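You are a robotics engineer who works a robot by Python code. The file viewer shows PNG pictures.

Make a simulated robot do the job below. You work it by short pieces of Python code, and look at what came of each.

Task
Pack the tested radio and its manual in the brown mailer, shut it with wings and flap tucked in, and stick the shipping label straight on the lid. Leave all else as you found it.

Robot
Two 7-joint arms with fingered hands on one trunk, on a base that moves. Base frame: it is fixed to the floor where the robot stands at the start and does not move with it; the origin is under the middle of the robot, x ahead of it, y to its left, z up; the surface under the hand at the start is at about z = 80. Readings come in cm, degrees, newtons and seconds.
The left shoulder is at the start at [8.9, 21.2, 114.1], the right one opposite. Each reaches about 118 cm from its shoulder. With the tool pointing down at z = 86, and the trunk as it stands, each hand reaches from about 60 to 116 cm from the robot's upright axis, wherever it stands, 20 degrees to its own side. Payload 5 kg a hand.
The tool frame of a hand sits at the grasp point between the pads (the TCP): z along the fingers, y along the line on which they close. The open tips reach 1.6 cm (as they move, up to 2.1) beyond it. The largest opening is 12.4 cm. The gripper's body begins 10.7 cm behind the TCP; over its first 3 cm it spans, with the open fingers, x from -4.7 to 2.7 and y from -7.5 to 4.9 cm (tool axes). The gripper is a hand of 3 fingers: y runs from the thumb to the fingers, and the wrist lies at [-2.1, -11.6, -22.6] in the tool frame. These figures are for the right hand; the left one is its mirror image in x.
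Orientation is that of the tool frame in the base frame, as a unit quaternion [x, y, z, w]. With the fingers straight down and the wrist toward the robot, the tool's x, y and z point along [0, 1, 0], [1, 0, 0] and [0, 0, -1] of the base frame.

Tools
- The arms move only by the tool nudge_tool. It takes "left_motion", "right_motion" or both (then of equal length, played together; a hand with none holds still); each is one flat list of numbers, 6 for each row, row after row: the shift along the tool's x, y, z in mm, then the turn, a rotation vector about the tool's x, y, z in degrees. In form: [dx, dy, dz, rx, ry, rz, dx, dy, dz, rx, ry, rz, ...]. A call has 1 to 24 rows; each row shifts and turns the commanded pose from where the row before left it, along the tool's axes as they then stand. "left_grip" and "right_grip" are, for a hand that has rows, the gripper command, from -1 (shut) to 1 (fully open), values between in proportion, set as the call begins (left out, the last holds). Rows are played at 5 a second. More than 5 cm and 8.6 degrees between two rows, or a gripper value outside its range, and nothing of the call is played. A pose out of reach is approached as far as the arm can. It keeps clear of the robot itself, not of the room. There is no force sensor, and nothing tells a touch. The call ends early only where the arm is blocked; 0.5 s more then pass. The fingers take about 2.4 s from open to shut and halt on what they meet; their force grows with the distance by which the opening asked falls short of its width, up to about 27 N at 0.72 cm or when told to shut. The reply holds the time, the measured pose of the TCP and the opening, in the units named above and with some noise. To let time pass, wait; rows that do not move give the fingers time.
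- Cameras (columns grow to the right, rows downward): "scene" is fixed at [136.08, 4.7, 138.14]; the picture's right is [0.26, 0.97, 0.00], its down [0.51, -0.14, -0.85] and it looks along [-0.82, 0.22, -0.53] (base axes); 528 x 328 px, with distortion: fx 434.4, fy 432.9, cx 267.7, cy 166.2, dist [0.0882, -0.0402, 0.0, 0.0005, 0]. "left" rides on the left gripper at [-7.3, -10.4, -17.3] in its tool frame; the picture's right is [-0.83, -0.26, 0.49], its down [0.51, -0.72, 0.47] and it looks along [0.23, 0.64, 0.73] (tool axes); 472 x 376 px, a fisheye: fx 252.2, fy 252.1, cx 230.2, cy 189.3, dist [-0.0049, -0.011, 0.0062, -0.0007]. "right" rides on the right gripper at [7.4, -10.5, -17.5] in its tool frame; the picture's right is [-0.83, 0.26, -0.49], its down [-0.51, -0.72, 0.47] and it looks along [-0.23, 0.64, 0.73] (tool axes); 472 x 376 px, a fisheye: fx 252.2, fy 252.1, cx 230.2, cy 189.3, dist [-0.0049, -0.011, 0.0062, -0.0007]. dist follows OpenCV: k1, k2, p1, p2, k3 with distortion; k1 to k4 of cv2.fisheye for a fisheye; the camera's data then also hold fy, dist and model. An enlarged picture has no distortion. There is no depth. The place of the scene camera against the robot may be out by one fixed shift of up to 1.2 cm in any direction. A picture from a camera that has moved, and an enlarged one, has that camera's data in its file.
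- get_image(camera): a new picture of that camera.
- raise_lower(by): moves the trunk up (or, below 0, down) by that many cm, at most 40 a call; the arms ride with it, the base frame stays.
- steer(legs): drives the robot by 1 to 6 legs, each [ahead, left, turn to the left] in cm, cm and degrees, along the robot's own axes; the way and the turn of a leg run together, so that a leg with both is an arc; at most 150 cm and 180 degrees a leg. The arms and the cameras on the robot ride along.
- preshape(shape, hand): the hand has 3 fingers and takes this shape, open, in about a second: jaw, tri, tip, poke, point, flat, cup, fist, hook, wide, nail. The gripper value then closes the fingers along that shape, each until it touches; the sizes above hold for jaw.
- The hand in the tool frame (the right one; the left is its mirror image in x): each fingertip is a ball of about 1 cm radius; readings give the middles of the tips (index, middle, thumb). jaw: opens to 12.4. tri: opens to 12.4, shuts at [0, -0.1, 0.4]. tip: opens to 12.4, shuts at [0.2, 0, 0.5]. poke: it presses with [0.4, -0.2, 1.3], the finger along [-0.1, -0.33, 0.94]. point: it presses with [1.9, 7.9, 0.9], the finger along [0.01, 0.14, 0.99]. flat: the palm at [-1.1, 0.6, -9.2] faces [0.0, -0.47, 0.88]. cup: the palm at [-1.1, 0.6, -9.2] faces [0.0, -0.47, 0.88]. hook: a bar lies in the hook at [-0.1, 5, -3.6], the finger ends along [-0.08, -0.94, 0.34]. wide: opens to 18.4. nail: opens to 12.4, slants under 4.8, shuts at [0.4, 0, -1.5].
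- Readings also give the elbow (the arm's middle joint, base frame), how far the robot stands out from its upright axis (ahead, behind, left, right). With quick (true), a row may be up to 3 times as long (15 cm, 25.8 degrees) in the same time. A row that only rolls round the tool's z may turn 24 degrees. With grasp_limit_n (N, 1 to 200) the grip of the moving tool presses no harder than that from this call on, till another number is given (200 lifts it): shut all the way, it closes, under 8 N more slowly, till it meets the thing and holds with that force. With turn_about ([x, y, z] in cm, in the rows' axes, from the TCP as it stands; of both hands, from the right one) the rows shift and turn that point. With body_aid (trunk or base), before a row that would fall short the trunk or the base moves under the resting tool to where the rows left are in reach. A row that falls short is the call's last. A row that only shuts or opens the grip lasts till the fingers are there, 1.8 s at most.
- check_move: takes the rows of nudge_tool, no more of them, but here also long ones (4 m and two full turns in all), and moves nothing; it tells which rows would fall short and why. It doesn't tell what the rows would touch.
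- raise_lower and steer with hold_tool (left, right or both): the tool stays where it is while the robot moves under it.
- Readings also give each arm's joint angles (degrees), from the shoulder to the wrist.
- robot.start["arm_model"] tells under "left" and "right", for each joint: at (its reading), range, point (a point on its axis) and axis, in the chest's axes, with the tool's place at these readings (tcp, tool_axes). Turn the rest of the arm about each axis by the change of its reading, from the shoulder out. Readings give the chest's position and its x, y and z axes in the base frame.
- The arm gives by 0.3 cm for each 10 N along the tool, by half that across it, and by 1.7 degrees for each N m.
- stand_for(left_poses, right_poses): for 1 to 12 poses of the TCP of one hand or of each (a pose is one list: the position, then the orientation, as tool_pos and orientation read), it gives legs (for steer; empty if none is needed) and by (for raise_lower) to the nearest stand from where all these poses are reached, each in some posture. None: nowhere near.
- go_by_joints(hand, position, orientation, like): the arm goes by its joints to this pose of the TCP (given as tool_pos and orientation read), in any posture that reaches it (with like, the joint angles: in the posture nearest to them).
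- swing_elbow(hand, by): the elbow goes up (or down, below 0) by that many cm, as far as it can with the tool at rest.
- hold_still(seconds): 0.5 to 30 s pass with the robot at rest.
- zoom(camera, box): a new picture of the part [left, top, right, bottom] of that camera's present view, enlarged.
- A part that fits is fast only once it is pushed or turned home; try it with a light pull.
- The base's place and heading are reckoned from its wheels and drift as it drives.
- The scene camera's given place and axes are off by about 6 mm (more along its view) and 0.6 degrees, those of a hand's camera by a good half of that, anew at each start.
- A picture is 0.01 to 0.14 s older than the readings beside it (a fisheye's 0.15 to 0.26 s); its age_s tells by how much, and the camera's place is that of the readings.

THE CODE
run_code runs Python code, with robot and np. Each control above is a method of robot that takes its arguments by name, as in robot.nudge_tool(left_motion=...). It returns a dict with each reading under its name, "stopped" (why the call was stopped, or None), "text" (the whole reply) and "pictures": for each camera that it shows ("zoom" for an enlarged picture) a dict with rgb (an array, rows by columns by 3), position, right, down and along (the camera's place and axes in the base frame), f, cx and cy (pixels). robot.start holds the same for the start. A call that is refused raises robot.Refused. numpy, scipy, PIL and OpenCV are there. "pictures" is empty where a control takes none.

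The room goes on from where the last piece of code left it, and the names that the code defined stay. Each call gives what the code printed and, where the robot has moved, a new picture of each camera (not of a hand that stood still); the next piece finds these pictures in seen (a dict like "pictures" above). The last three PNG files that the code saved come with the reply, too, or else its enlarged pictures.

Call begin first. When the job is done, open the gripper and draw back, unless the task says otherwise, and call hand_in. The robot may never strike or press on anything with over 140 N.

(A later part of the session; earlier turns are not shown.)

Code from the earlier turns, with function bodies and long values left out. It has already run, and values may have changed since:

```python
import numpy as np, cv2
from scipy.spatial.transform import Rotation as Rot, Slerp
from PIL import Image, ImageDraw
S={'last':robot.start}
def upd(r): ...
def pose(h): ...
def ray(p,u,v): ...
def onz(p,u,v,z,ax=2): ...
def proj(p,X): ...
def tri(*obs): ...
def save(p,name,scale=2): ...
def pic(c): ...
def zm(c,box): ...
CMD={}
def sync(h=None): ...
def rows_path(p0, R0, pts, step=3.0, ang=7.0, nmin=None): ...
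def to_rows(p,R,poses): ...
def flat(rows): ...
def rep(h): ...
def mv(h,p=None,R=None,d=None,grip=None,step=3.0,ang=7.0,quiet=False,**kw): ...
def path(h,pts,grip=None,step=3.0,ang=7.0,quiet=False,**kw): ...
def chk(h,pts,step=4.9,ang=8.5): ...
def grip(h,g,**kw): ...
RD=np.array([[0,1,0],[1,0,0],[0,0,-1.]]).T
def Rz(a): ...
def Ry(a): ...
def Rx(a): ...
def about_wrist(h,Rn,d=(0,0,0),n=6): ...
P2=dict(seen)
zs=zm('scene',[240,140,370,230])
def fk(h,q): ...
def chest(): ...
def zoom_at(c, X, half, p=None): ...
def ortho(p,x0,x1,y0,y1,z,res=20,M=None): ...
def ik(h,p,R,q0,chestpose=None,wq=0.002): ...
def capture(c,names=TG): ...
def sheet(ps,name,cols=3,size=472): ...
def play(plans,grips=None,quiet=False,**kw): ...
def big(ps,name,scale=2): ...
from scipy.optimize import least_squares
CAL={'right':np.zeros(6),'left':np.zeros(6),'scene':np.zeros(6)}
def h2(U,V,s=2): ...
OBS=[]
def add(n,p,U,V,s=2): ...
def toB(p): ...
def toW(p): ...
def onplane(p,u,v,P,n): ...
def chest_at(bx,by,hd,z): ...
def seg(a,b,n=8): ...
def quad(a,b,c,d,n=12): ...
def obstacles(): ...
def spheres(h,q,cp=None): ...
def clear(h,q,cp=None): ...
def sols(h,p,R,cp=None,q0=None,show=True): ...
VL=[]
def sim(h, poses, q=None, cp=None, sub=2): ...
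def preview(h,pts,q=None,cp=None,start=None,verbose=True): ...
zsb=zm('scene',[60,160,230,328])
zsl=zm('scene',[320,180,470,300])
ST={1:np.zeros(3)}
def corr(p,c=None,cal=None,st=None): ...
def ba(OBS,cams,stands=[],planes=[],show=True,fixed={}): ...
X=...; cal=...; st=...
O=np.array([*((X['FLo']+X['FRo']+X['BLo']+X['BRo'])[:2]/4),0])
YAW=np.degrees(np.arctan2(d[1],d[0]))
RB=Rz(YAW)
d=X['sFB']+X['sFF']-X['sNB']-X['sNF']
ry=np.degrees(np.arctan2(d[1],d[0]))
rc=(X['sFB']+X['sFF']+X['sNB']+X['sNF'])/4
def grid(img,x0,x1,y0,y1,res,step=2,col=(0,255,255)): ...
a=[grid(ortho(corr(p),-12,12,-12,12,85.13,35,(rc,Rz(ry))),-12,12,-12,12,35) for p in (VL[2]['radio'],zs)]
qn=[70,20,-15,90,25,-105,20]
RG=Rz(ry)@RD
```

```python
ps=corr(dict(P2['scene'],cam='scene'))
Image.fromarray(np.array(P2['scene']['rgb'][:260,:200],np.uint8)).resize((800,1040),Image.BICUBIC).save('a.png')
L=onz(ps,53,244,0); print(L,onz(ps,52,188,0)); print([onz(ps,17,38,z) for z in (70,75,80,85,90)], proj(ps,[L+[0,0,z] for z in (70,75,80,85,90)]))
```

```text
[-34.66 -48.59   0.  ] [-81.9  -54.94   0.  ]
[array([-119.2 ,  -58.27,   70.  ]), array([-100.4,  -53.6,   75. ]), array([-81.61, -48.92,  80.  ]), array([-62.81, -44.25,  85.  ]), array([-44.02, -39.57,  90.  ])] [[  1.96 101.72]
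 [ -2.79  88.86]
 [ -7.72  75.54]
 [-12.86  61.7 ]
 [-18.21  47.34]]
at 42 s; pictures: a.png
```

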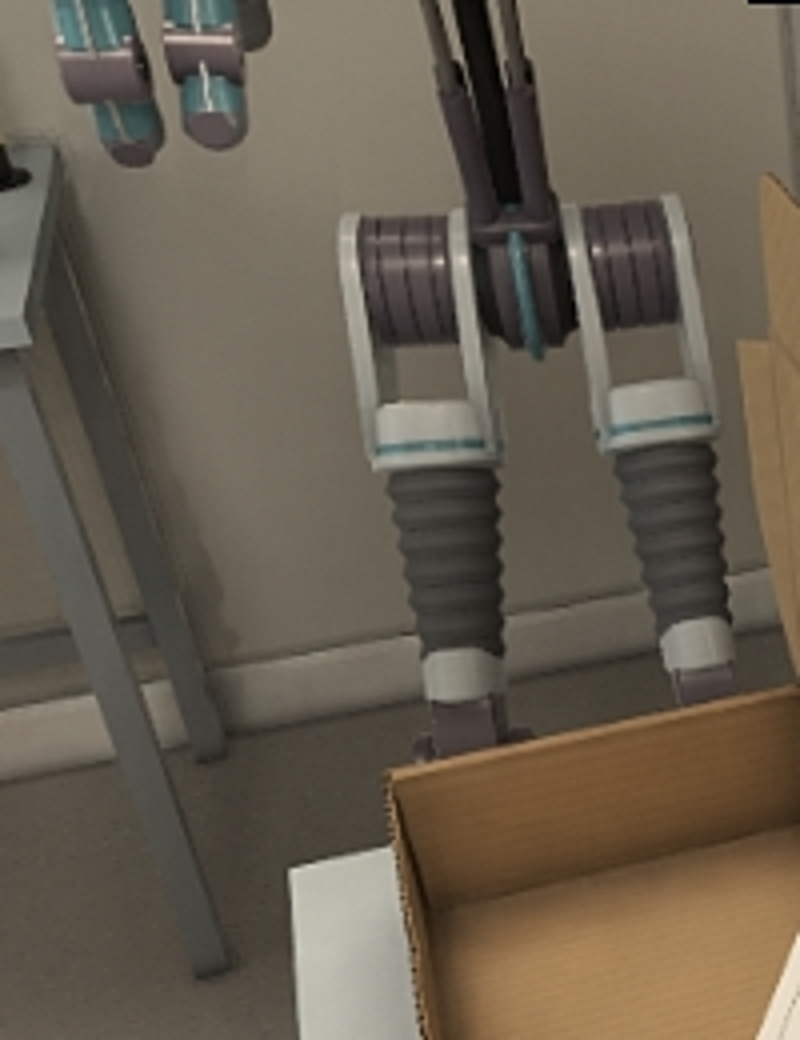

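```python
def safe(h,pts,lim=2.5,ign=(),**kw):
    q,w=preview(h,pts)
    bad={k:v for k,v in w.items() if v[0]<(lim if k not in('wall','handle') else 5) and k not in ign}
    if bad: raise RuntimeError('too close '+str(bad))
    r=path(h,[(np.array(p,float),R) for p,R in pts],**kw); print(clear(h,r[h+'_joint angles'])[0]); return r
safe('left',[([73,2,123],Rz(-10.6)@RD)])
r=upd(robot.swing_elbow(hand='left',by=-15)); sync('left'); rep('left')
sols('left',[73,2,123],Rz(-10.6)@RD);
```

```text
end q [104.  47. -60.  80.  69. -78.  18.] elb [ 25.  24. 128.] maxerr 0.03 {'lid': (14.0, 'hand'), 'sign': (29.6, 'hand'), 'handle': (23.9, 'elb'), 'wall': (14.2, 'elb'), 'table': (39.2, 'elb')}
left t 44.9 pos [ 73.17   1.93 123.14] err [ 0.17 -0.07  0.14] aerr [ 0.    0.   -0.27] w 18.32 J [104.8, 46.7, -61.1, 79.7, 69.3, -78.2, 18.1] elb [25.13, 23.7, 128.66]
{'lid': (16.3, 'fore'), 'sign': (29.6, 'hand'), 'handle': (25.1, 'elb'), 'wall': (16.3, 'elb'), 'table': (39.5, 'elb')}
left t 46.9 pos [ 73.12   1.96 123.1 ] err [0. 0. 0.] aerr [0. 0. 0.] w 18.32 J [84.3, 24.0, -11.9, 79.8, 33.9, -101.9, -0.3] elb [31.05, 9.63, 114.04]
[122.  50. -90.  80.  83. -66.  22.] elb [ 23.  25. 137.] {'lid': (16.2, 'hand'), 'sign': (29.6, 'hand'), 'handle': (31.5, 'elb'), 'wall': (14.2, 'elb'), 'table': (43.8, 'up')}
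[113.  49. -75.  80.  76. -72.  21.] elb [ 24.  25. 133.] {'lid': (16.2, 'hand'), 'sign': (29.6, 'hand'), 'handle': (27.7, 'elb'), 'wall': (14.8, 'elb'), 'table': (43.6, 'elb')}
[104.  47. -60.  80.  69. -79.  18.] elb [ 25.  24. 128.] {'lid': (16.2, 'fore'), 'sign': (29.6, 'hand'), 'handle': (24.6, 'elb'), 'wall': (16.2, 'elb'), 'table': (39.0, 'elb')}
[ 96.  42. -45.  80.  60. -86.  15.] elb [ 27.  21. 123.] {'lid': (14.2, 'fore'), 'sign': (29.6, 'hand'), 'handle': (22.7, 'elb'), 'wall': (18.8, 'elb'), 'table': (34.3, 'elb')}
[ 89.  35. -30.  80.  50. -93.  10.] elb [ 28.  17. 119.] {'lid': (12.3, 'fore'), 'sign': (29.6, 'hand'), 'handle': (23.0, 'elb'), 'wall': (23.0, 'elb'), 'table': (29.6, 'elb')}
[  85.   26.  -15.   80.   37. -101.    2.] elb [ 31.  11. 115.] {'lid': (10.7, 'fore'), 'sign': (29.6, 'hand'), 'handle': (26.6, 'elb'), 'wall': (29.2, 'elb'), 'table': (25.5, 'elb')}
[  83.   15.    0.   80.   21. -107.   -9.] elb [ 33.   3. 112.] {'lid': (10.1, 'fore'), 'sign': (29.6, 'hand'), 'handle': (33.6, 'elb'), 'wall': (36.3, 'fore'), 'table': (23.2, 'elb')}
[  85.    3.   15.   80.    2. -109.  -23.] elb [ 35.  -5. 113.] {'lid': (11.5, 'fore'), 'sign': (29.6, 'hand'), 'handle': (42.4, 'elb'), 'wall': (40.1, 'fore'), 'table': (23.6, 'elb')}
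[  89.   -8.   30.   80.  -16. -108.  -36.] elb [ 36. -14. 116.] {'lid': (13.9, 'fore'), 'sign': (29.6, 'hand'), 'handle': (48.5, 'fore'), 'wall': (41.0, 'fore'), 'table': (26.8, 'elb')}
[  96.  -16.   45.   80.  -32. -103.  -47.] elb [ 36. -20. 121.] {'lid': (16.2, 'hand'), 'sign': (29.6, 'hand'), 'handle': (52.9, 'fore'), 'wall': (41.0, 'fore'), 'table': (31.9, 'elb')}
[104. -22.  60.  80. -45. -96. -55.] elb [ 35. -24. 127.] {'lid': (16.2, 'hand'), 'sign': (29.6, 'hand'), 'handle': (55.5, 'fore'), 'wall': (41.0, 'fore'), 'table': (37.8, 'elb')}
at 47 s; pictures: scene, left
```

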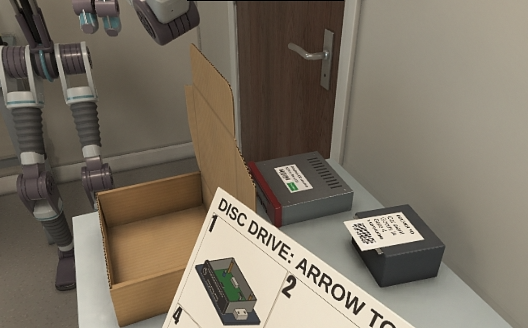

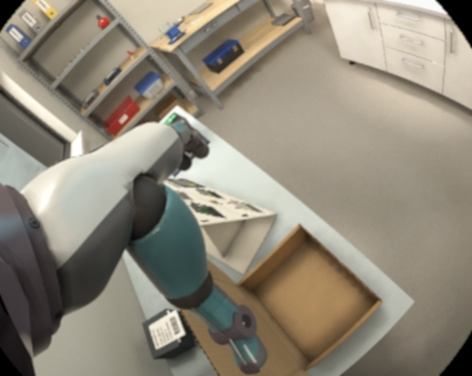

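```python
def quat(R): return [float(x) for x in Rot.from_matrix(R).as_quat()]
def gbj(h,p,R,like=None):
    a=dict(hand=h,position=[float(x) for x in p],orientation=quat(R))
    if like is not None: a['like']=[float(x) for x in like]
    r=upd(robot.go_by_joints(**a)); sync(h); rep(h); return r
gbj('left',[73,2,123],Rz(-10.6)@RD,[86,-1,20,80,-4,-109,-27])
def base(): return np.array(S['last']['robot x, y, heading'],float)
def predict_base(b,hs=('left','right'),n=8):
    b0=base(); c,C=chest(); worst={}
    for t in np.linspace(0,1,n):
        bb=b0+(np.array(b)-b0)*t; Rr=Rz(bb[2]-b0[2]); cp=(Rr@(c-[b0[0],b0[1],0])+[bb[0],bb[1],0],Rr@C)
        for h in hs:
            cl,P=clear(h,S['last'][h+'_joint angles'],cp)
            for k,v in cl.items(): worst[h+k]=min(worst.get(h+k,(999,'')),v)
    print(worst); return worst
def drive(b):
    b0=base(); d=Rz(-b0[2])@np.array([b[0]-b0[0],b[1]-b0[1],0]); legs=[]
    if np.linalg.norm(d)>0.3: legs.append([float(d[0]),float(d[1]),0.])
    if abs(b[2]-b0[2])>0.2: legs.append([0.,0.,float(b[2]-b0[2])])
    r=upd(robot.steer(legs=legs)); sync(); print('base',base(),r['stands out']); return r
predict_base([-17,-22,15])
```

```text
left t 49.0 pos [ 73.16   2.02 122.98] err [0. 0. 0.] aerr [0. 0. 0.] w 18.32 J [99.1, 44.4, -51.6, 79.9, 64.1, -82.3, 16.6] elb [25.91, 22.36, 125.81]
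{'leftlid': (12.9, 'hand'), 'leftsign': (29.5, 'hand'), 'lefthandle': (17.1, 'elb'), 'leftwall': (-1.6, 'elb'), 'lefttable': (36.4, 'elb'), 'rightlid': (31.7, 'hand'), 'rightsign': (52.2, 'hand'), 'righthandle': (67.9, 'cam'), 'rightwall': (61.3, 'cam'), 'righttable': (32.5, 'elb')}
at 49 s; pictures: scene
```

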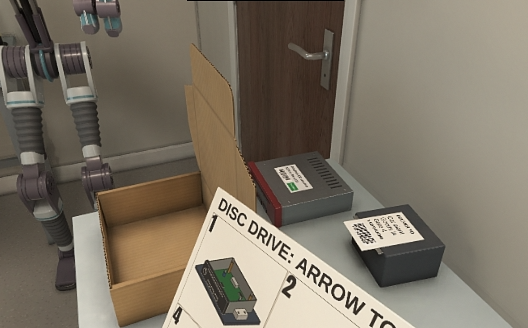

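```python
def elbow(h,by):
    c=CMD[h]; r=upd(robot.swing_elbow(hand=h,by=by)); sync(h); rep(h); return r
elbow('left',-14); elbow('left',-3)
predict_base([-17,-22,15])
```

```text
left t 51.4 pos [ 73.03   2.1  123.1 ] err [0. 0. 0.] aerr [0. 0. 0.] w 18.32 J [83.5, 12.1, 3.6, 79.9, 16.4, -107.7, -12.2] elb [33.31, 1.1, 112.09]
left t 51.8 pos [ 73.04   2.1  123.1 ] err [0. 0. 0.] aerr [0. 0. 0.] w 18.32 J [83.5, 12.2, 3.5, 80.0, 16.4, -107.7, -12.3] elb [33.36, 1.05, 112.27]
{'leftlid': (10.4, 'fore'), 'leftsign': (29.6, 'hand'), 'lefthandle': (16.0, 'elb'), 'leftwall': (11.9, 'fore'), 'lefttable': (23.1, 'elb'), 'rightlid': (31.7, 'hand'), 'rightsign': (52.2, 'hand'), 'righthandle': (67.9, 'cam'), 'rightwall': (61.3, 'cam'), 'righttable': (32.5, 'elb')}
at 52 s; pictures: scene
```

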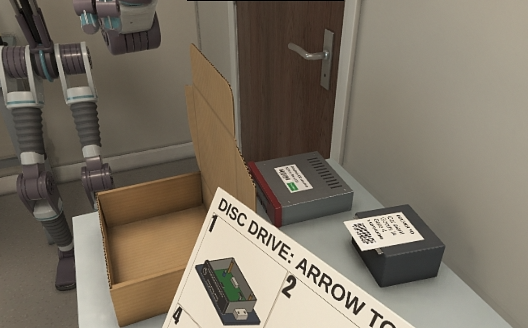

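```python
drive([-17,-22,15]); rep('left'); rep('right')
preview('left',[([62,32.7,123],RG),([62,32.7,95],RG),([62,32.7,81],RG)])
```

```text
base [-17.52 -21.57  15.4 ] [100.6, 26.0, 43.6, 60.1]
left t 54.6 pos [ 59.51  32.65 122.9 ] err [0. 0. 0.] aerr [0. 0. 0.] w 18.32 J [83.5, 12.2, 3.5, 80.0, 16.4, -107.7, -12.3] elb [21.38, 21.33, 112.56]
right t 54.6 pos [ 51.12 -17.57 122.97] err [0. 0. 0.] aerr [0. 0. 0.] w 12.42 J [93.5, 41.5, -48.1, 119.5, 56.2, -107.0, 57.9] elb [36.48, -59.71, 121.57]
end q [ 58.   9.   5.  67.  17. -71. -20.] elb [11. 16. 95.] maxerr 0.01 {'lid': (11.4, 'cam'), 'sign': (32.3, 'hand'), 'handle': (7.7, 'fore'), 'wall': (11.5, 'fore'), 'table': (6.0, 'elb')}
at 55 s; pictures: scene, right, left
```

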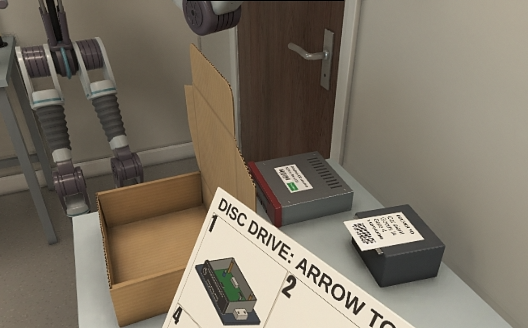

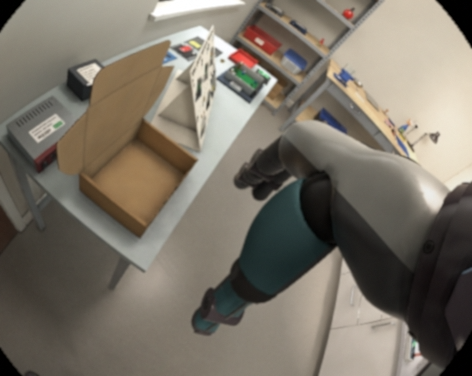

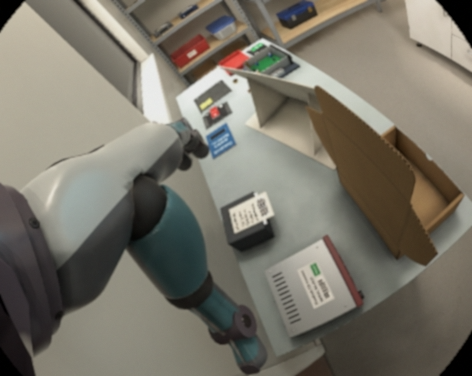

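```python
def gray(a):
    g=cv2.cvtColor(a,cv2.COLOR_RGB2GRAY).astype(np.float32); return cv2.GaussianBlur(g,(0,0),1.5)
RT=ortho(corr(VL[2]['radio']),-8,8,-7,7,85.13,20,(rc,Rz(ry)))
def register(p,T,ext,z,c,yaw,res=20,mask=None,scale=False):
    c=np.array(c,float); x0,x1,y0,y1=ext
    for it in range(3):
        m=2.5
        I=gray(ortho(p,x0-m,x1+m,y0-m,y1+m,z,res,(c,Rz(yaw)))); Tg=gray(T)
        if it==0:
            s=cv2.matchTemplate(I,Tg,cv2.TM_CCOEFF_NORMED); _,mx,_,loc=cv2.minMaxLoc(s)
        else: loc=(m*res,m*res)
        W=np.array([[1,0,loc[0]],[0,1,loc[1]]],np.float32)
        cc,W=cv2.findTransformECC(Tg,I,W,cv2.MOTION_AFFINE if scale else cv2.MOTION_EUCLIDEAN,(3,100,1e-6),None,3)
        o=W@np.array([-x0*res,y1*res,1]); dx=o[0]/res+x0-m; dy=y1+m-o[1]/res
        da=-np.degrees(np.arctan2(W[1,0]-W[0,1],W[0,0]+W[1,1]))
        c=c+Rz(yaw)@np.array([dx,dy,0]); yaw+=da
    return c,yaw,cc,(np.linalg.norm(W[:,0]),np.linalg.norm(W[:,1]))
def find_radio(cam,c,yaw,z=85.13,scale=True):
    zz=corr(zoom_at(cam,np.array(c)+[0,0,z],11)); out=register(zz,RT[100:,40:-40],(-6,6,-7,2),z,c,yaw,scale=scale); print('radio',cam,out[0],round(out[1],2),round(out[2],3),np.round(out[3],4).tolist()); return out[0],out[1],zz
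c1,y1,zz=find_radio('left',rc,ry)
safe('left',[([62,32.7,110],RG)])
c1,y1,zz=find_radio('left',rc,ry)
safe('left',[([62,32.7,97],RG)])
c1,y1,zz=find_radio('left',rc,ry)
c2,y2,zz2=find_radio('right',rc,ry)
zh=zoom_at('right',[62,32,97],18)
big([zz,zh],'a.png',1.5)
```

```text
radio left [60.68 33.85  0.  ] 5.0 0.699 [1.0033999681472778, 1.0099999904632568]
end q [ 74.  11.   4.  78.  16. -97. -14.] elb [ 18.  20. 105.] maxerr 0.0 {'lid': (16.6, 'cam'), 'sign': (34.9, 'hand'), 'handle': (13.6, 'fore'), 'wall': (11.3, 'fore'), 'table': (16.3, 'elb')}
left t 56.2 pos [ 61.91  32.64 110.12] err [-0.09 -0.06  0.12] aerr [-0.08  0.08 -0.29] w 18.32 J [74.1, 13.7, 0.7, 78.1, 19.6, -96.1, -11.7] elb [17.36, 21.51, 105.74]
{'lid': (16.7, 'cam'), 'sign': (34.9, 'hand'), 'handle': (12.5, 'fore'), 'wall': (11.1, 'fore'), 'table': (16.6, 'elb')}
radio left [60.94 33.6   0.  ] 4.23 0.79 [0.9991999864578247, 0.9955999851226807]
end q [ 65.  13.   1.  77.  19. -85. -13.] elb [ 13.  20. 100.] maxerr 0.0 {'lid': (13.0, 'cam'), 'sign': (32.3, 'hand'), 'handle': (9.2, 'fore'), 'wall': (11.2, 'fore'), 'table': (10.4, 'elb')}
left t 57.6 pos [62.1  32.75 97.35] err [0.1  0.05 0.35] aerr [-0.08  0.08 -0.29] w 18.32 J [65.2, 13.2, 0.9, 76.4, 19.7, -85.7, -13.4] elb [13.24, 20.02, 99.9]
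{'lid': (12.9, 'cam'), 'sign': (32.1, 'hand'), 'handle': (9.2, 'fore'), 'wall': (11.5, 'fore'), 'table': (10.7, 'elb')}
radio left [60.93 33.52  0.  ] 4.58 0.714 [0.9959999918937683, 0.9854000210762024]
radio right [61.27 33.57  0.  ] 4.68 0.99 [1.0029000043869019, 1.0017999410629272]
at 58 s; pictures: scene, left, a.png
```

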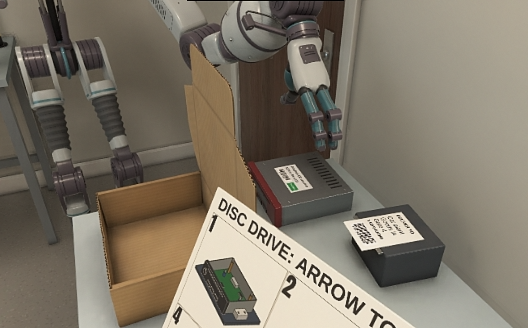

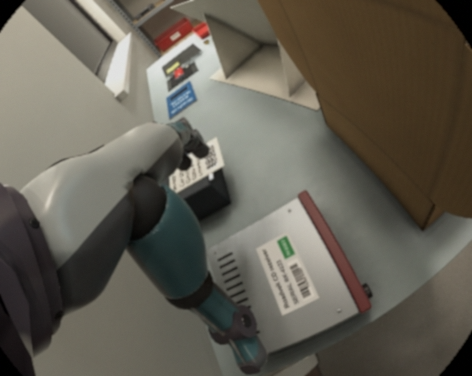

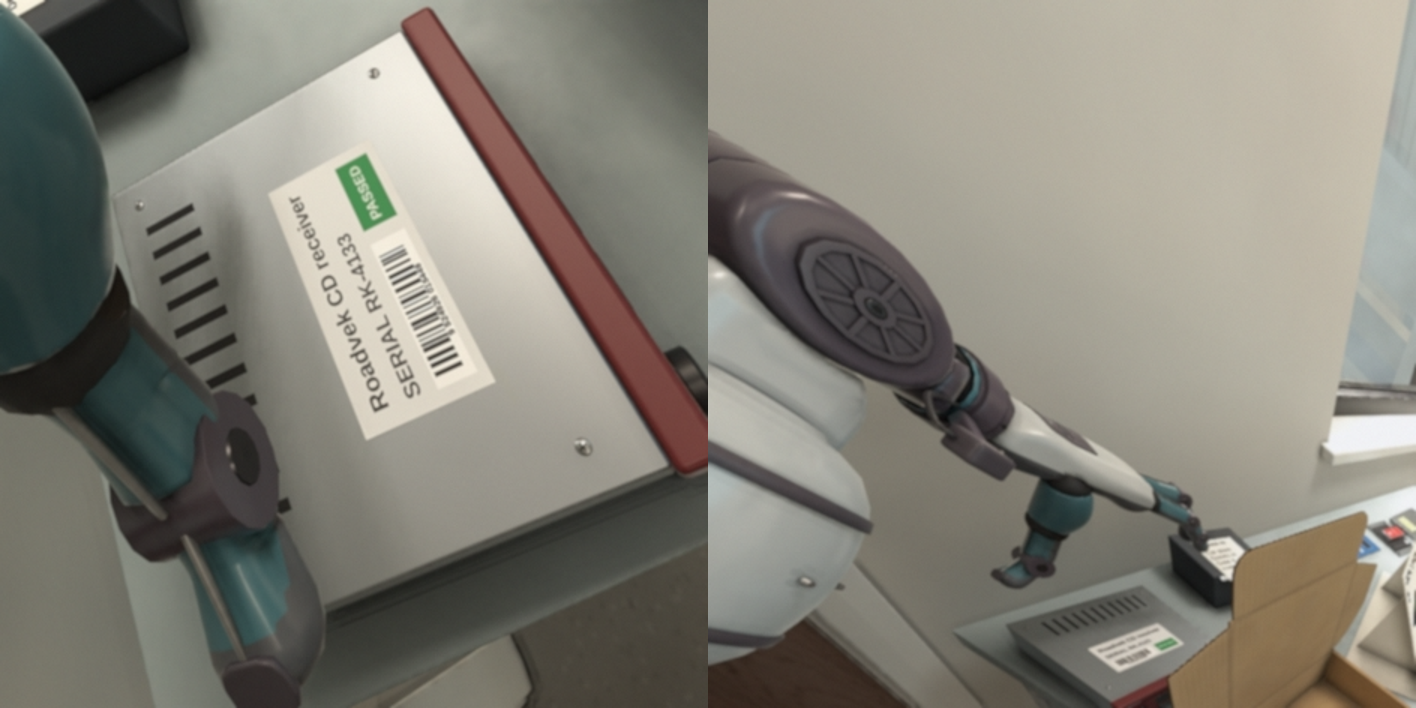

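```python
def camR(h,along,roll=0):
    # tool rotation whose camera looks along 'along', nearest to RD, then rolled
    a=np.array([-0.23 if h=='right' else 0.23,0.64,0.73]); a/=np.linalg.norm(a); b=np.array(along,float); b/=np.linalg.norm(b)
    a=RD@a; ax=np.cross(a,b); R=Rot.from_rotvec(ax/np.linalg.norm(ax)*np.arccos(a@b)).as_matrix()@RD
    return Rot.from_rotvec(b*np.radians(roll)).as_matrix()@R
safe('right',[([58,-22,100],Rz(70)@RD)])
p=pic('right');p['cam']='right'
zh=corr(zoom_at('right',[62,32.7,101],11,p))
pl,Rl=pose('left')
Mside=(pl,np.stack([Rl[:,1],-Rl[:,2],Rl[:,0]],1))
big([grid(ortho(zh,-14,14,-4,16,0,35,Mside),-14,14,-4,16,35),zh],'a.png',1)
```

```text
end q [ 73.  50. -49. 102.  78. -69. -15.] elb [ 29. -67. 113.] maxerr 0.0 {'lid': (28.5, 'hand'), 'sign': (42.6, 'hand'), 'handle': (67.2, 'hand'), 'wall': (62.3, 'cam'), 'table': (23.5, 'elb')}
right t 59.9 pos [ 57.84 -22.11 100.09] err [-0.16 -0.11  0.09] aerr [ 0.32 -0.17  0.42] w 12.42 J [74.4, 51.0, -50.4, 102.0, 79.5, -67.3, -15.0] elb [28.86, -67.73, 113.31]
{'lid': (29.3, 'hand'), 'sign': (42.7, 'hand'), 'handle': (68.3, 'hand'), 'wall': (70.5, 'hand'), 'table': (24.2, 'elb')}
at 60 s; pictures: scene, right, a.png
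```

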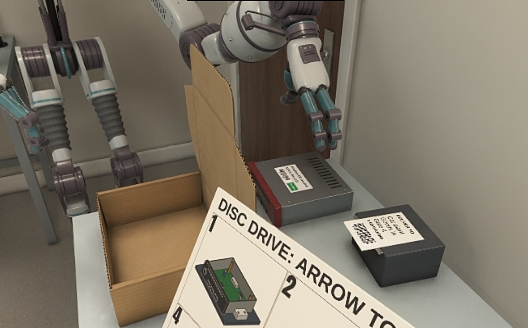

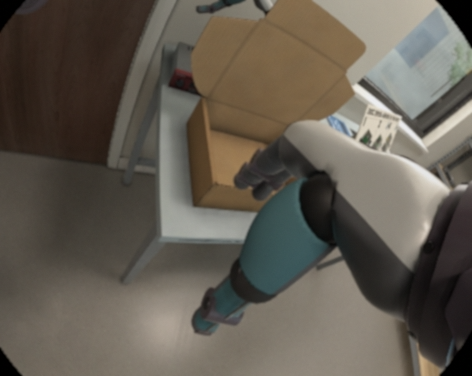

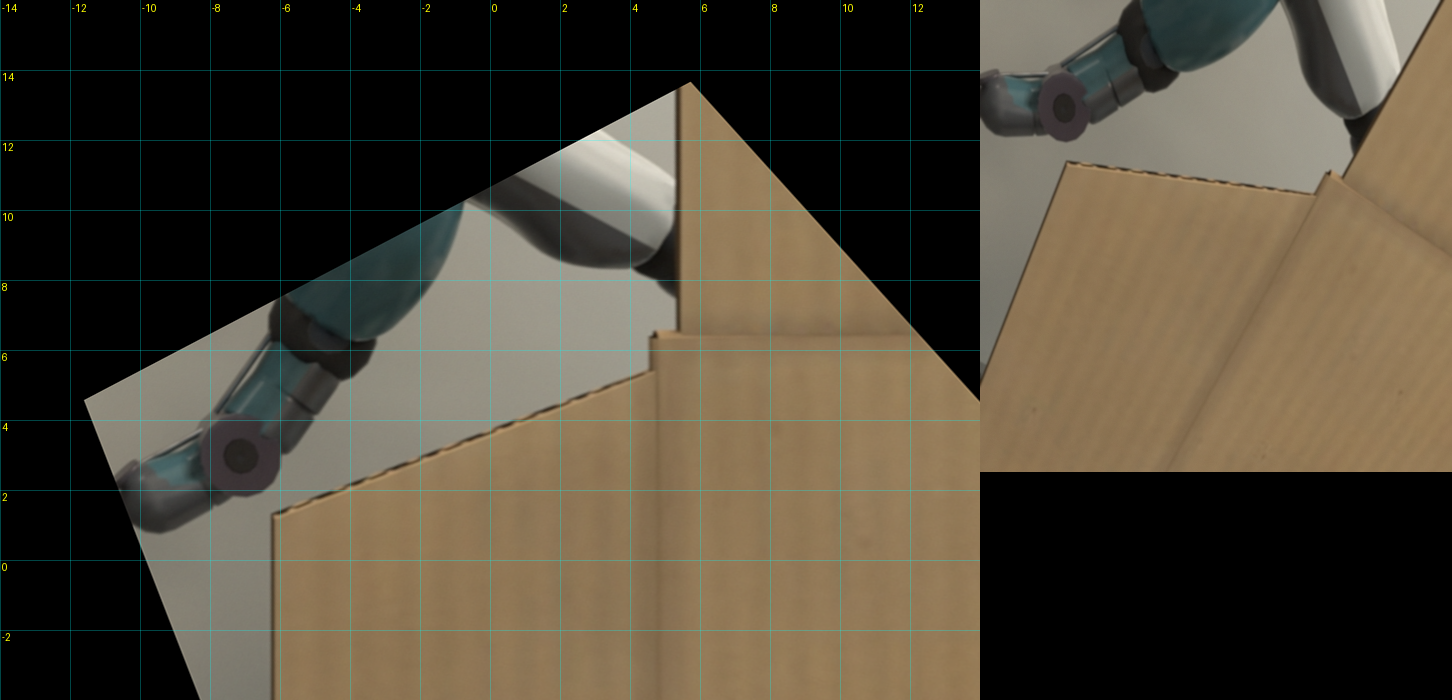

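```python
safe('left',[([60,31,108],RG),([50,27,112],Rz(10)@RD)])
safe('right',[([56,-20,108],Rx(30)@Rz(85)@RD)])
def sideview(shape,g=None,ext=(-12,18,-4,20),res=20):
    if shape: r=upd(robot.preshape(shape=shape,hand='left'))
    if g is not None: r=upd(robot.nudge_tool(left_motion=[0]*6,left_grip=g))
    r=upd(robot.hold_still(seconds=0.6))
    print(shape,g,r['left_gripper_width'],r['left_fingertips'])
    pl,Rl=pose('left'); zh=corr(zoom_at('right',pl+Rl@np.array([0,3,-7.]),19))
    im=Image.fromarray(grid(ortho(zh,*ext,0,res,(pl,np.stack([Rl[:,1],-Rl[:,2],Rl[:,0]],1))),*ext,res)); ImageDraw.Draw(im).text((30,20),f'{shape} {g}',fill=(255,0,0))
    return np.array(im)
ims=[sideview('jaw'),sideview(None,0),sideview(None,-1),sideview('flat'),sideview('cup'),sideview('tip')]
Image.fromarray(np.vstack([np.hstack(ims[:3]),np.hstack(ims[3:])])).save('a.png')
```

```text
end q [  64.   14.    2.  104.   18. -111.   -2.] elb [13. 20. 99.] maxerr 0.01 {'lid': (12.9, 'cam'), 'sign': (32.6, 'hand'), 'handle': (9.7, 'fore'), 'wall': (11.6, 'fore'), 'table': (9.9, 'elb')}
left t 62.0 pos [ 49.75  27.19 112.05] err [-0.25  0.19  0.05] aerr [ 0.1  -0.24 -0.02] w 18.32 J [63.8, 13.7, 2.4, 104.6, 17.6, -110.7, -1.8] elb [12.68, 20.52, 98.97]
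{'lid': (15.7, 'hand'), 'sign': (43.0, 'hand'), 'handle': (12.5, 'fore'), 'wall': (14.4, 'fore'), 'table': (9.9, 'elb')}
end q [ 63.  52. -35. 101. 110. -57. -45.] elb [ 25. -70. 110.] maxerr 0.0 {'lid': (29.9, 'hand'), 'sign': (43.6, 'hand'), 'handle': (68.8, 'hand'), 'wall': (71.0, 'hand'), 'table': (20.5, 'elb')}
right t 63.4 pos [ 56.12 -20.1  108.  ] err [ 0.12 -0.1   0.  ] aerr [-0.21 -0.28  0.06] w 12.42 J [63.0, 51.8, -34.2, 100.7, 109.9, -57.3, -44.8] elb [25.33, -69.51, 109.2]
{'lid': (32.8, 'hand'), 'sign': (47.0, 'hand'), 'handle': (71.1, 'hand'), 'wall': (73.0, 'hand'), 'table': (20.2, 'elb')}
jaw None 11.72 [[-0.9, 7.15, 0.42], [1.57, 7.29, 0.54], [-0.04, -7.16, 0.22]]
None 0 6.14 [[-0.82, 3.99, 0.44], [1.46, 4.03, 0.52], [0.02, -4.09, 0.28]]
None -1 0.01 [[-0.83, 0.44, 0.37], [1.46, 0.0, 0.27], [0.1, -0.63, 0.19]]
flat None 11.92 [[-1.6, 11.8, -2.97], [1.52, 13.09, -2.41], [-5.42, 6.88, -5.66]]
cup None 5.96 [[-2.5, 12.17, -3.4], [1.41, 13.36, -2.55], [-6.86, 4.91, -4.26]]
tip None 11.53 [[0.04, 6.89, 0.4], [1.28, -0.49, -5.7], [-0.05, -7.24, 0.16]]
at 76 s; pictures: scene, right, left, a.png
```

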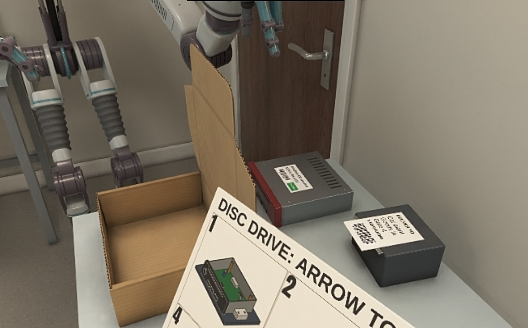

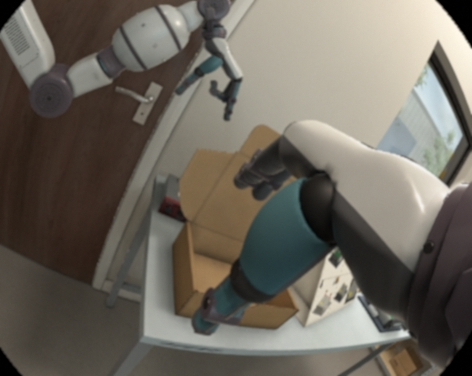

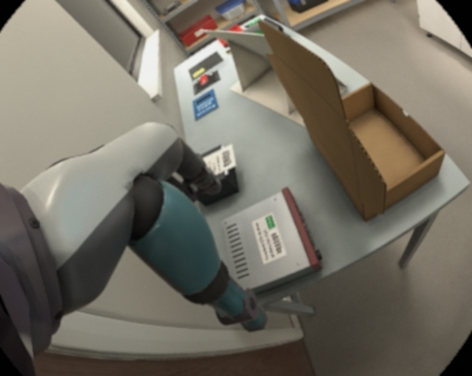

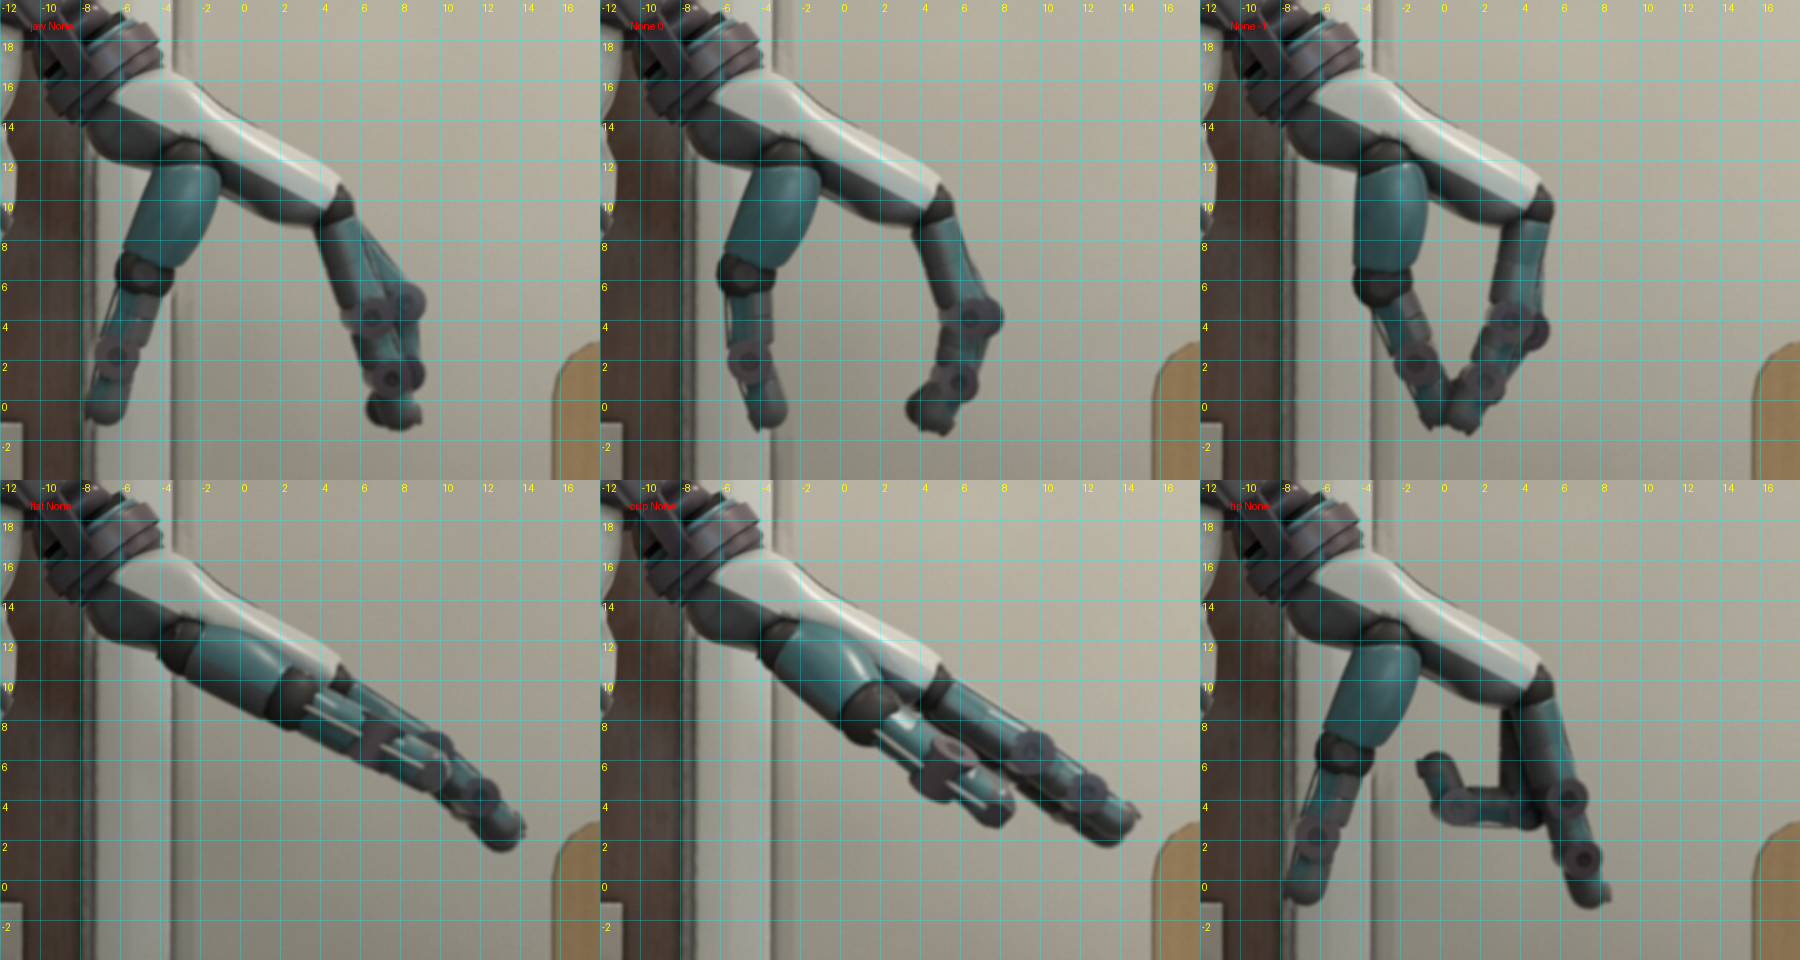

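```python
ims=[sideview('flat',0),sideview('cup',0.5),sideview('hook'),sideview('point'),sideview('poke'),sideview('nail',-0.4)]
Image.fromarray(np.vstack([np.hstack(ims[:3]),np.hstack(ims[3:])])).save('a.png')
# arm outline check
p=corr(dict(pic('right'),cam='right')); sp,P=spheres('left',S['last']['left_joint angles'])
za_=corr(zoom_at('right',(P[3]+P[5])/2,28)); 
e1=(P[5]-P[3]);Lf=np.linalg.norm(e1);e1/=Lf; v=P[3]+e1*Lf/2-za_['position']; e2=np.cross(e1,v);e2/=np.linalg.norm(e2)
Image.fromarray(grid(ortho(za_,-12,55,-16,16,0,15,(P[3],np.stack([e1,e2,np.cross(e1,e2)],1))),-12,55,-16,16,15,step=4)).save('b.png'); print(Lf)
```

```text
flat 0 0.0 [[-1.58, 11.48, -2.55], [1.49, 13.06, -2.36], [-5.2, 6.91, -5.77]]
cup 0.5 4.87 [[-2.43, 11.4, -2.43], [1.48, 12.67, -1.95], [-6.69, 4.84, -4.3]]
hook None 3.97 [[-1.12, 4.23, -2.0], [1.42, 4.56, -1.16], [-6.24, 5.93, -5.09]]
point None 11.89 [[-1.94, 7.72, -0.02], [1.48, -0.96, -6.94], [-2.37, 3.71, -3.12]]
poke None 0.01 [[-0.38, 0.08, 0.53], [1.28, -0.33, -5.74], [-0.91, -0.36, -5.05]]
nail -0.4 3.74 [[-0.5, 2.82, -1.4], [1.28, -0.33, -5.74], [-0.31, -2.96, -1.57]]
44.30915515291569
at 98 s; pictures: scene, left, a.png, b.png
```

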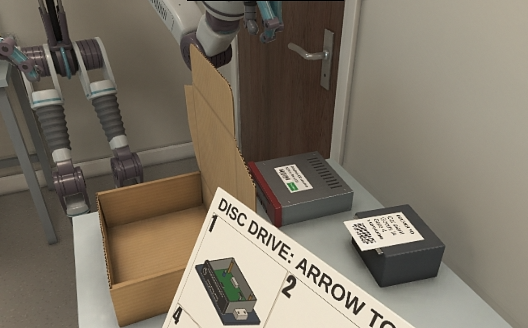

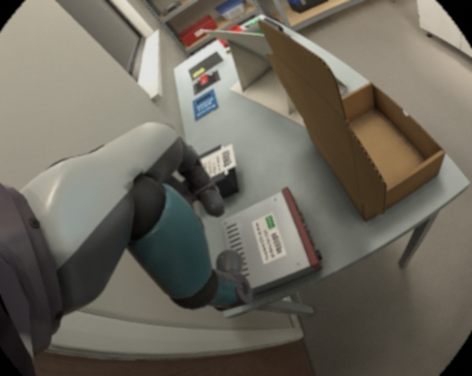

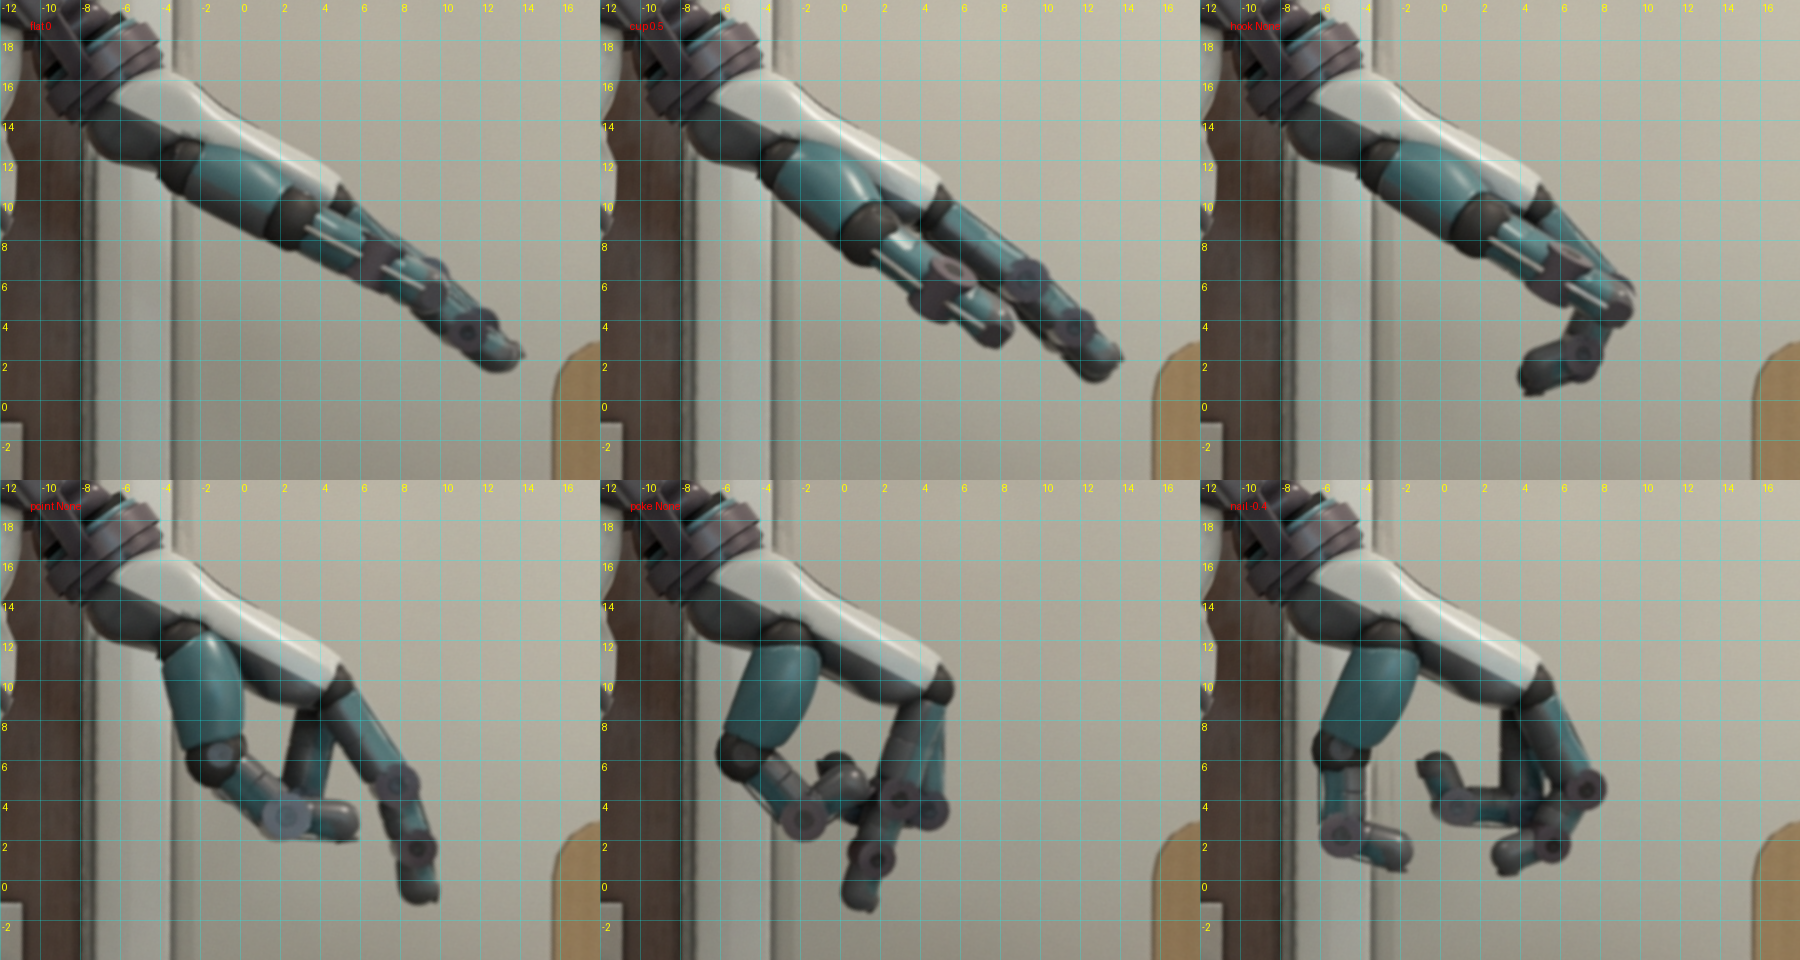

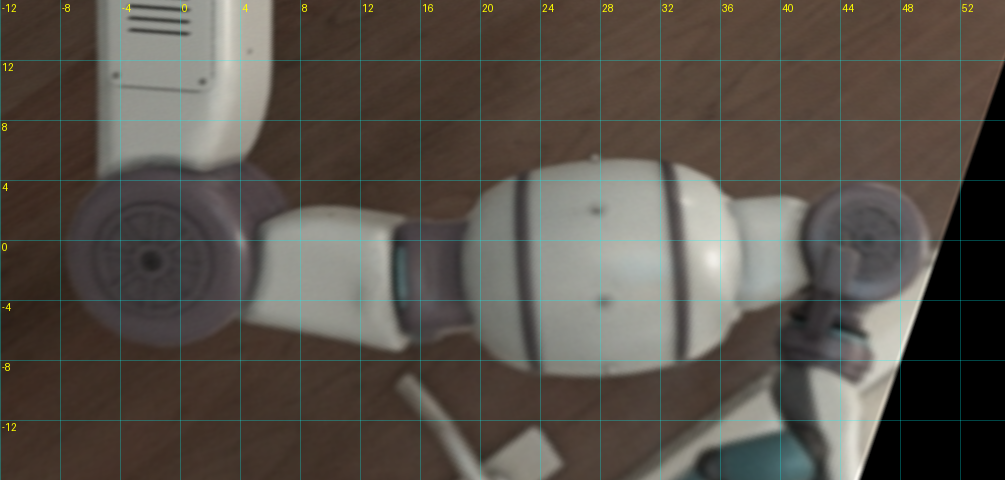

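```python
def spheres(h,q,cp=None):
    c,C=cp or chest(); p,R,pts,_=fk(h,q); P=pts@C.T+c; p=C@p+c; R=C@R
    s=1 if h=='right' else -1
    sp=[(x,6.0,'up') for x in seg(P[1],P[3],6)]+[(P[3],8.5,'elb')]+[(P[3]+(P[5]-P[3])*t,r,'fore') for t,r in zip([.2,.4,.55,.7,.85,1],[6.5,7.5,9,9,6.5,4.5])]
    sp+=[(p+R@np.array([-1*s,-5,-15]),4.0,'hand'),(p+R@np.array([7.4*s,-10.5,-17.5]),2.5,'cam'),(p+R@np.array([0,1,-11.]),3.2,'hand')]
    return sp,P
def obstacles(box=(0,0)):
    o={}; b=np.array([box[0],box[1],0])
    o['lid']=np.concatenate([quad(*[toW(b+p) for p in [(-11.6,10,89),(11.6,10,89),(11.6,10,116.2),(-11.6,10,116.2)]]),quad(*[toW(b+p) for p in [(-19,10,93),(19,10,93),(19,10,107),(-19,10,107)]])])
    o['sign']=quad((99.8,-2.7,80.7),(143,18,80.7),(134,31.5,106),(90.9,10.8,106),24)
    o['handle']=seg((30,44,101.5),(18,42.5,101.5))
    return o
FD=np.array([0,0.79,0.613]);FD/=np.linalg.norm(FD); FN=np.array([0,-FD[2],FD[1]])
def Rpalm(h,lean=8,tilt=0):
    # fingers down, palm toward the other hand (B frame, robot facing +Y); lean: wrist toward the robot; tilt: wrist outward
    s=1 if h=='right' else -1
    f=np.array([0,0,-1.]); n=np.array([-s,0,0.])
    W=np.stack([np.cross(f,n),f,n],1); T=np.stack([np.array([1.,0,0]),FD,FN],1)
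    return RB@Rx(lean)@Ry(s*tilt)@W@T.T
TIP={'left':np.array([-0.5,12.75,-2.95]),'right':np.array([0.5,12.75,-2.95])}
def tipto(h,X,R,t=None): return np.array(X)-R@(TIP[h] if t is None else t)
OB=obstacles((-6,14.5))
for by in (-62,-75):
  for zc in (131,):
    b=toW([-6,by,0]); cp=chest_at(b[0],b[1],YAW+90,zc)
    for h,s in (('right',1),):
        R=Rpalm(h)
        for Y,z in ((-8,83),(-8,94),(14,94),(14,83)):
            print(by,zc,Y,z); ss=sols(h,tipto(h,toW([-6+s*9.8,Y,z]),R),R,cp,[80,25,-40,90,50,-90,-40],show=False)
            for q,cl,P in ss:
                if -80<q[2]<1: print('  ',q.round(0),toB(P[3]).round(0),cl['lid'],cl['sign'])
```

```text
-62 131 -8 83
   [  50.   34.  -45.  129.   50. -100.  154.] [ 40. -34.  95.] (27.0, 'cam') (15.3, 'fore')
   [  38.   21.  -30.  129.   39. -113.  140.] [ 30. -40.  88.] (27.0, 'cam') (16.6, 'fore')
-62 131 -8 94
   [  63.   35.  -45.  133.   63. -106.  163.] [ 40. -27. 102.] (27.5, 'cam') (17.3, 'fore')
-62 131 14 94
   [  74.   26.  -45.  100.   61. -101.  142.] [ 34. -20. 106.] (6.9, 'cam') (5.4, 'fore')
   [  65.   16.  -30.  100.   48. -112.  134.] [ 27. -22.  99.] (6.9, 'cam') (4.7, 'fore')
-62 131 14 83
   [ 65.  25. -45.  97.  54. -94. 137.] [ 33. -24. 100.] (5.0, 'cam') (0.7, 'fore')
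   [  57.   15.  -30.   97.   41. -104.  128.] [ 26. -26.  94.] (5.0, 'cam') (2.1, 'fore')
   [  51.    2.  -15.   97.   24. -113.  114.] [ 16. -29.  91.] (5.0, 'cam') (4.7, 'fore')
-75 131 -8 83
   [ 59.  30. -45. 111.  53. -96. 145.] [ 37. -41.  98.] (27.0, 'cam') (17.4, 'hand')
   [  49.   18.  -30.  111.   41. -108.  134.] [ 29. -45.  91.] (27.0, 'cam') (17.4, 'hand')
-75 131 -8 94
   [  69.   31.  -45.  115.   63. -103.  151.] [ 37. -36. 104.] (27.5, 'cam') (18.7, 'hand')
-75 131 14 94
   [ 82.  18. -45.  75.  59. -96. 129.] [ 28. -28. 110.] (6.9, 'cam') (8.9, 'fore')
   [  76.   11.  -30.   75.   45. -105.  122.] [ 22. -29. 106.] (6.9, 'cam') (8.8, 'fore')
   [  72.    1.  -15.   75.   28. -111.  112.] [ 15. -30. 103.] (6.9, 'cam') (9.6, 'fore')
   [  70.  -10.    0.   75.    8. -115.  100.] [  7. -31. 102.] (6.9, 'cam') (11.1, 'fore')
-75 131 14 83
   [ 75.  17. -45.  72.  54. -89. 124.] [ 27. -30. 105.] (5.0, 'cam') (3.8, 'fore')
   [ 69.  10. -30.  72.  40. -97. 118.] [ 21. -32. 101.] (5.0, 'cam') (4.7, 'fore')
   [  65.    1.  -15.   72.   25. -102.  108.] [ 15. -33.  99.] (5.0, 'cam') (6.2, 'fore')
   [  64.  -10.    0.   72.    8. -105.   98.] [  7. -34.  98.] (5.0, 'cam') (8.0, 'fore')
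at 98 s; pictures: none, as the robot has not moved
```

```python
OB=obstacles()
upd(robot.preshape(shape='jaw',hand='left'))
Rt=Rz(15)@Ry(-35)@RD
safe('left',[([60,26,124],Rt),([62,18,126],Rt)])
safe('right',[([62,-26,118],Rz(40)@Ry(-30)@RD),([70,-24,126],Rt)])
bt=toW([-6,-75,0]); print(bt)
predict_base([20,-50,40]); print(S['last']['stands out'])
```

```text
end q [ 67.   4.  -5. 109.   1. -82.   6.] elb [ 17.  13. 100.] maxerr 0.01 {'lid': (16.5, 'hand'), 'sign': (42.4, 'hand'), 'handle': (14.9, 'elb'), 'wall': (15.8, 'fore'), 'table': (9.5, 'elb')}
left t 101.6 pos [ 61.84  17.96 126.08] err [-0.16 -0.04  0.08] aerr [-0.07  0.03  0.06] w 11.75 J [68.1, 12.0, -11.7, 108.5, 6.0, -82.2, 14.9] elb [15.61, 18.77, 101.49]
{'lid': (17.5, 'hand'), 'sign': (42.6, 'hand'), 'handle': (15.2, 'elb'), 'wall': (19.6, 'elb'), 'table': (12.1, 'elb')}
end q [ 78.  47. -37. 113.  26. -71.  45.] elb [ 31. -65. 114.] maxerr 0.0 {'lid': (34.3, 'hand'), 'sign': (48.6, 'hand'), 'handle': (73.2, 'hand'), 'wall': (70.5, 'cam'), 'table': (21.7, 'elb')}
right t 104.3 pos [ 70.03 -23.79 125.96] err [ 0.03  0.21 -0.04] aerr [0.09 0.24 0.03] w 12.42 J [78.0, 47.0, -37.0, 113.0, 25.9, -71.6, 44.5] elb [31.55, -65.38, 114.58]
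{'lid': (36.7, 'cam'), 'sign': (50.1, 'hand'), 'handle': (73.5, 'cam'), 'wall': (70.4, 'cam'), 'table': (25.2, 'elb')}
[ 77.34 -71.87   0.  ]
{'leftlid': (7.7, 'fore'), 'leftsign': (32.5, 'hand'), 'lefthandle': (15.2, 'elb'), 'leftwall': (19.6, 'elb'), 'lefttable': (12.0, 'elb'), 'rightlid': (35.1, 'cam'), 'rightsign': (39.1, 'hand'), 'righthandle': (73.5, 'cam'), 'rightwall': (70.4, 'cam'), 'righttable': (25.2, 'elb')}
[94.3, 26.0, 37.9, 64.3]
at 104 s; pictures: scene, right, left
```

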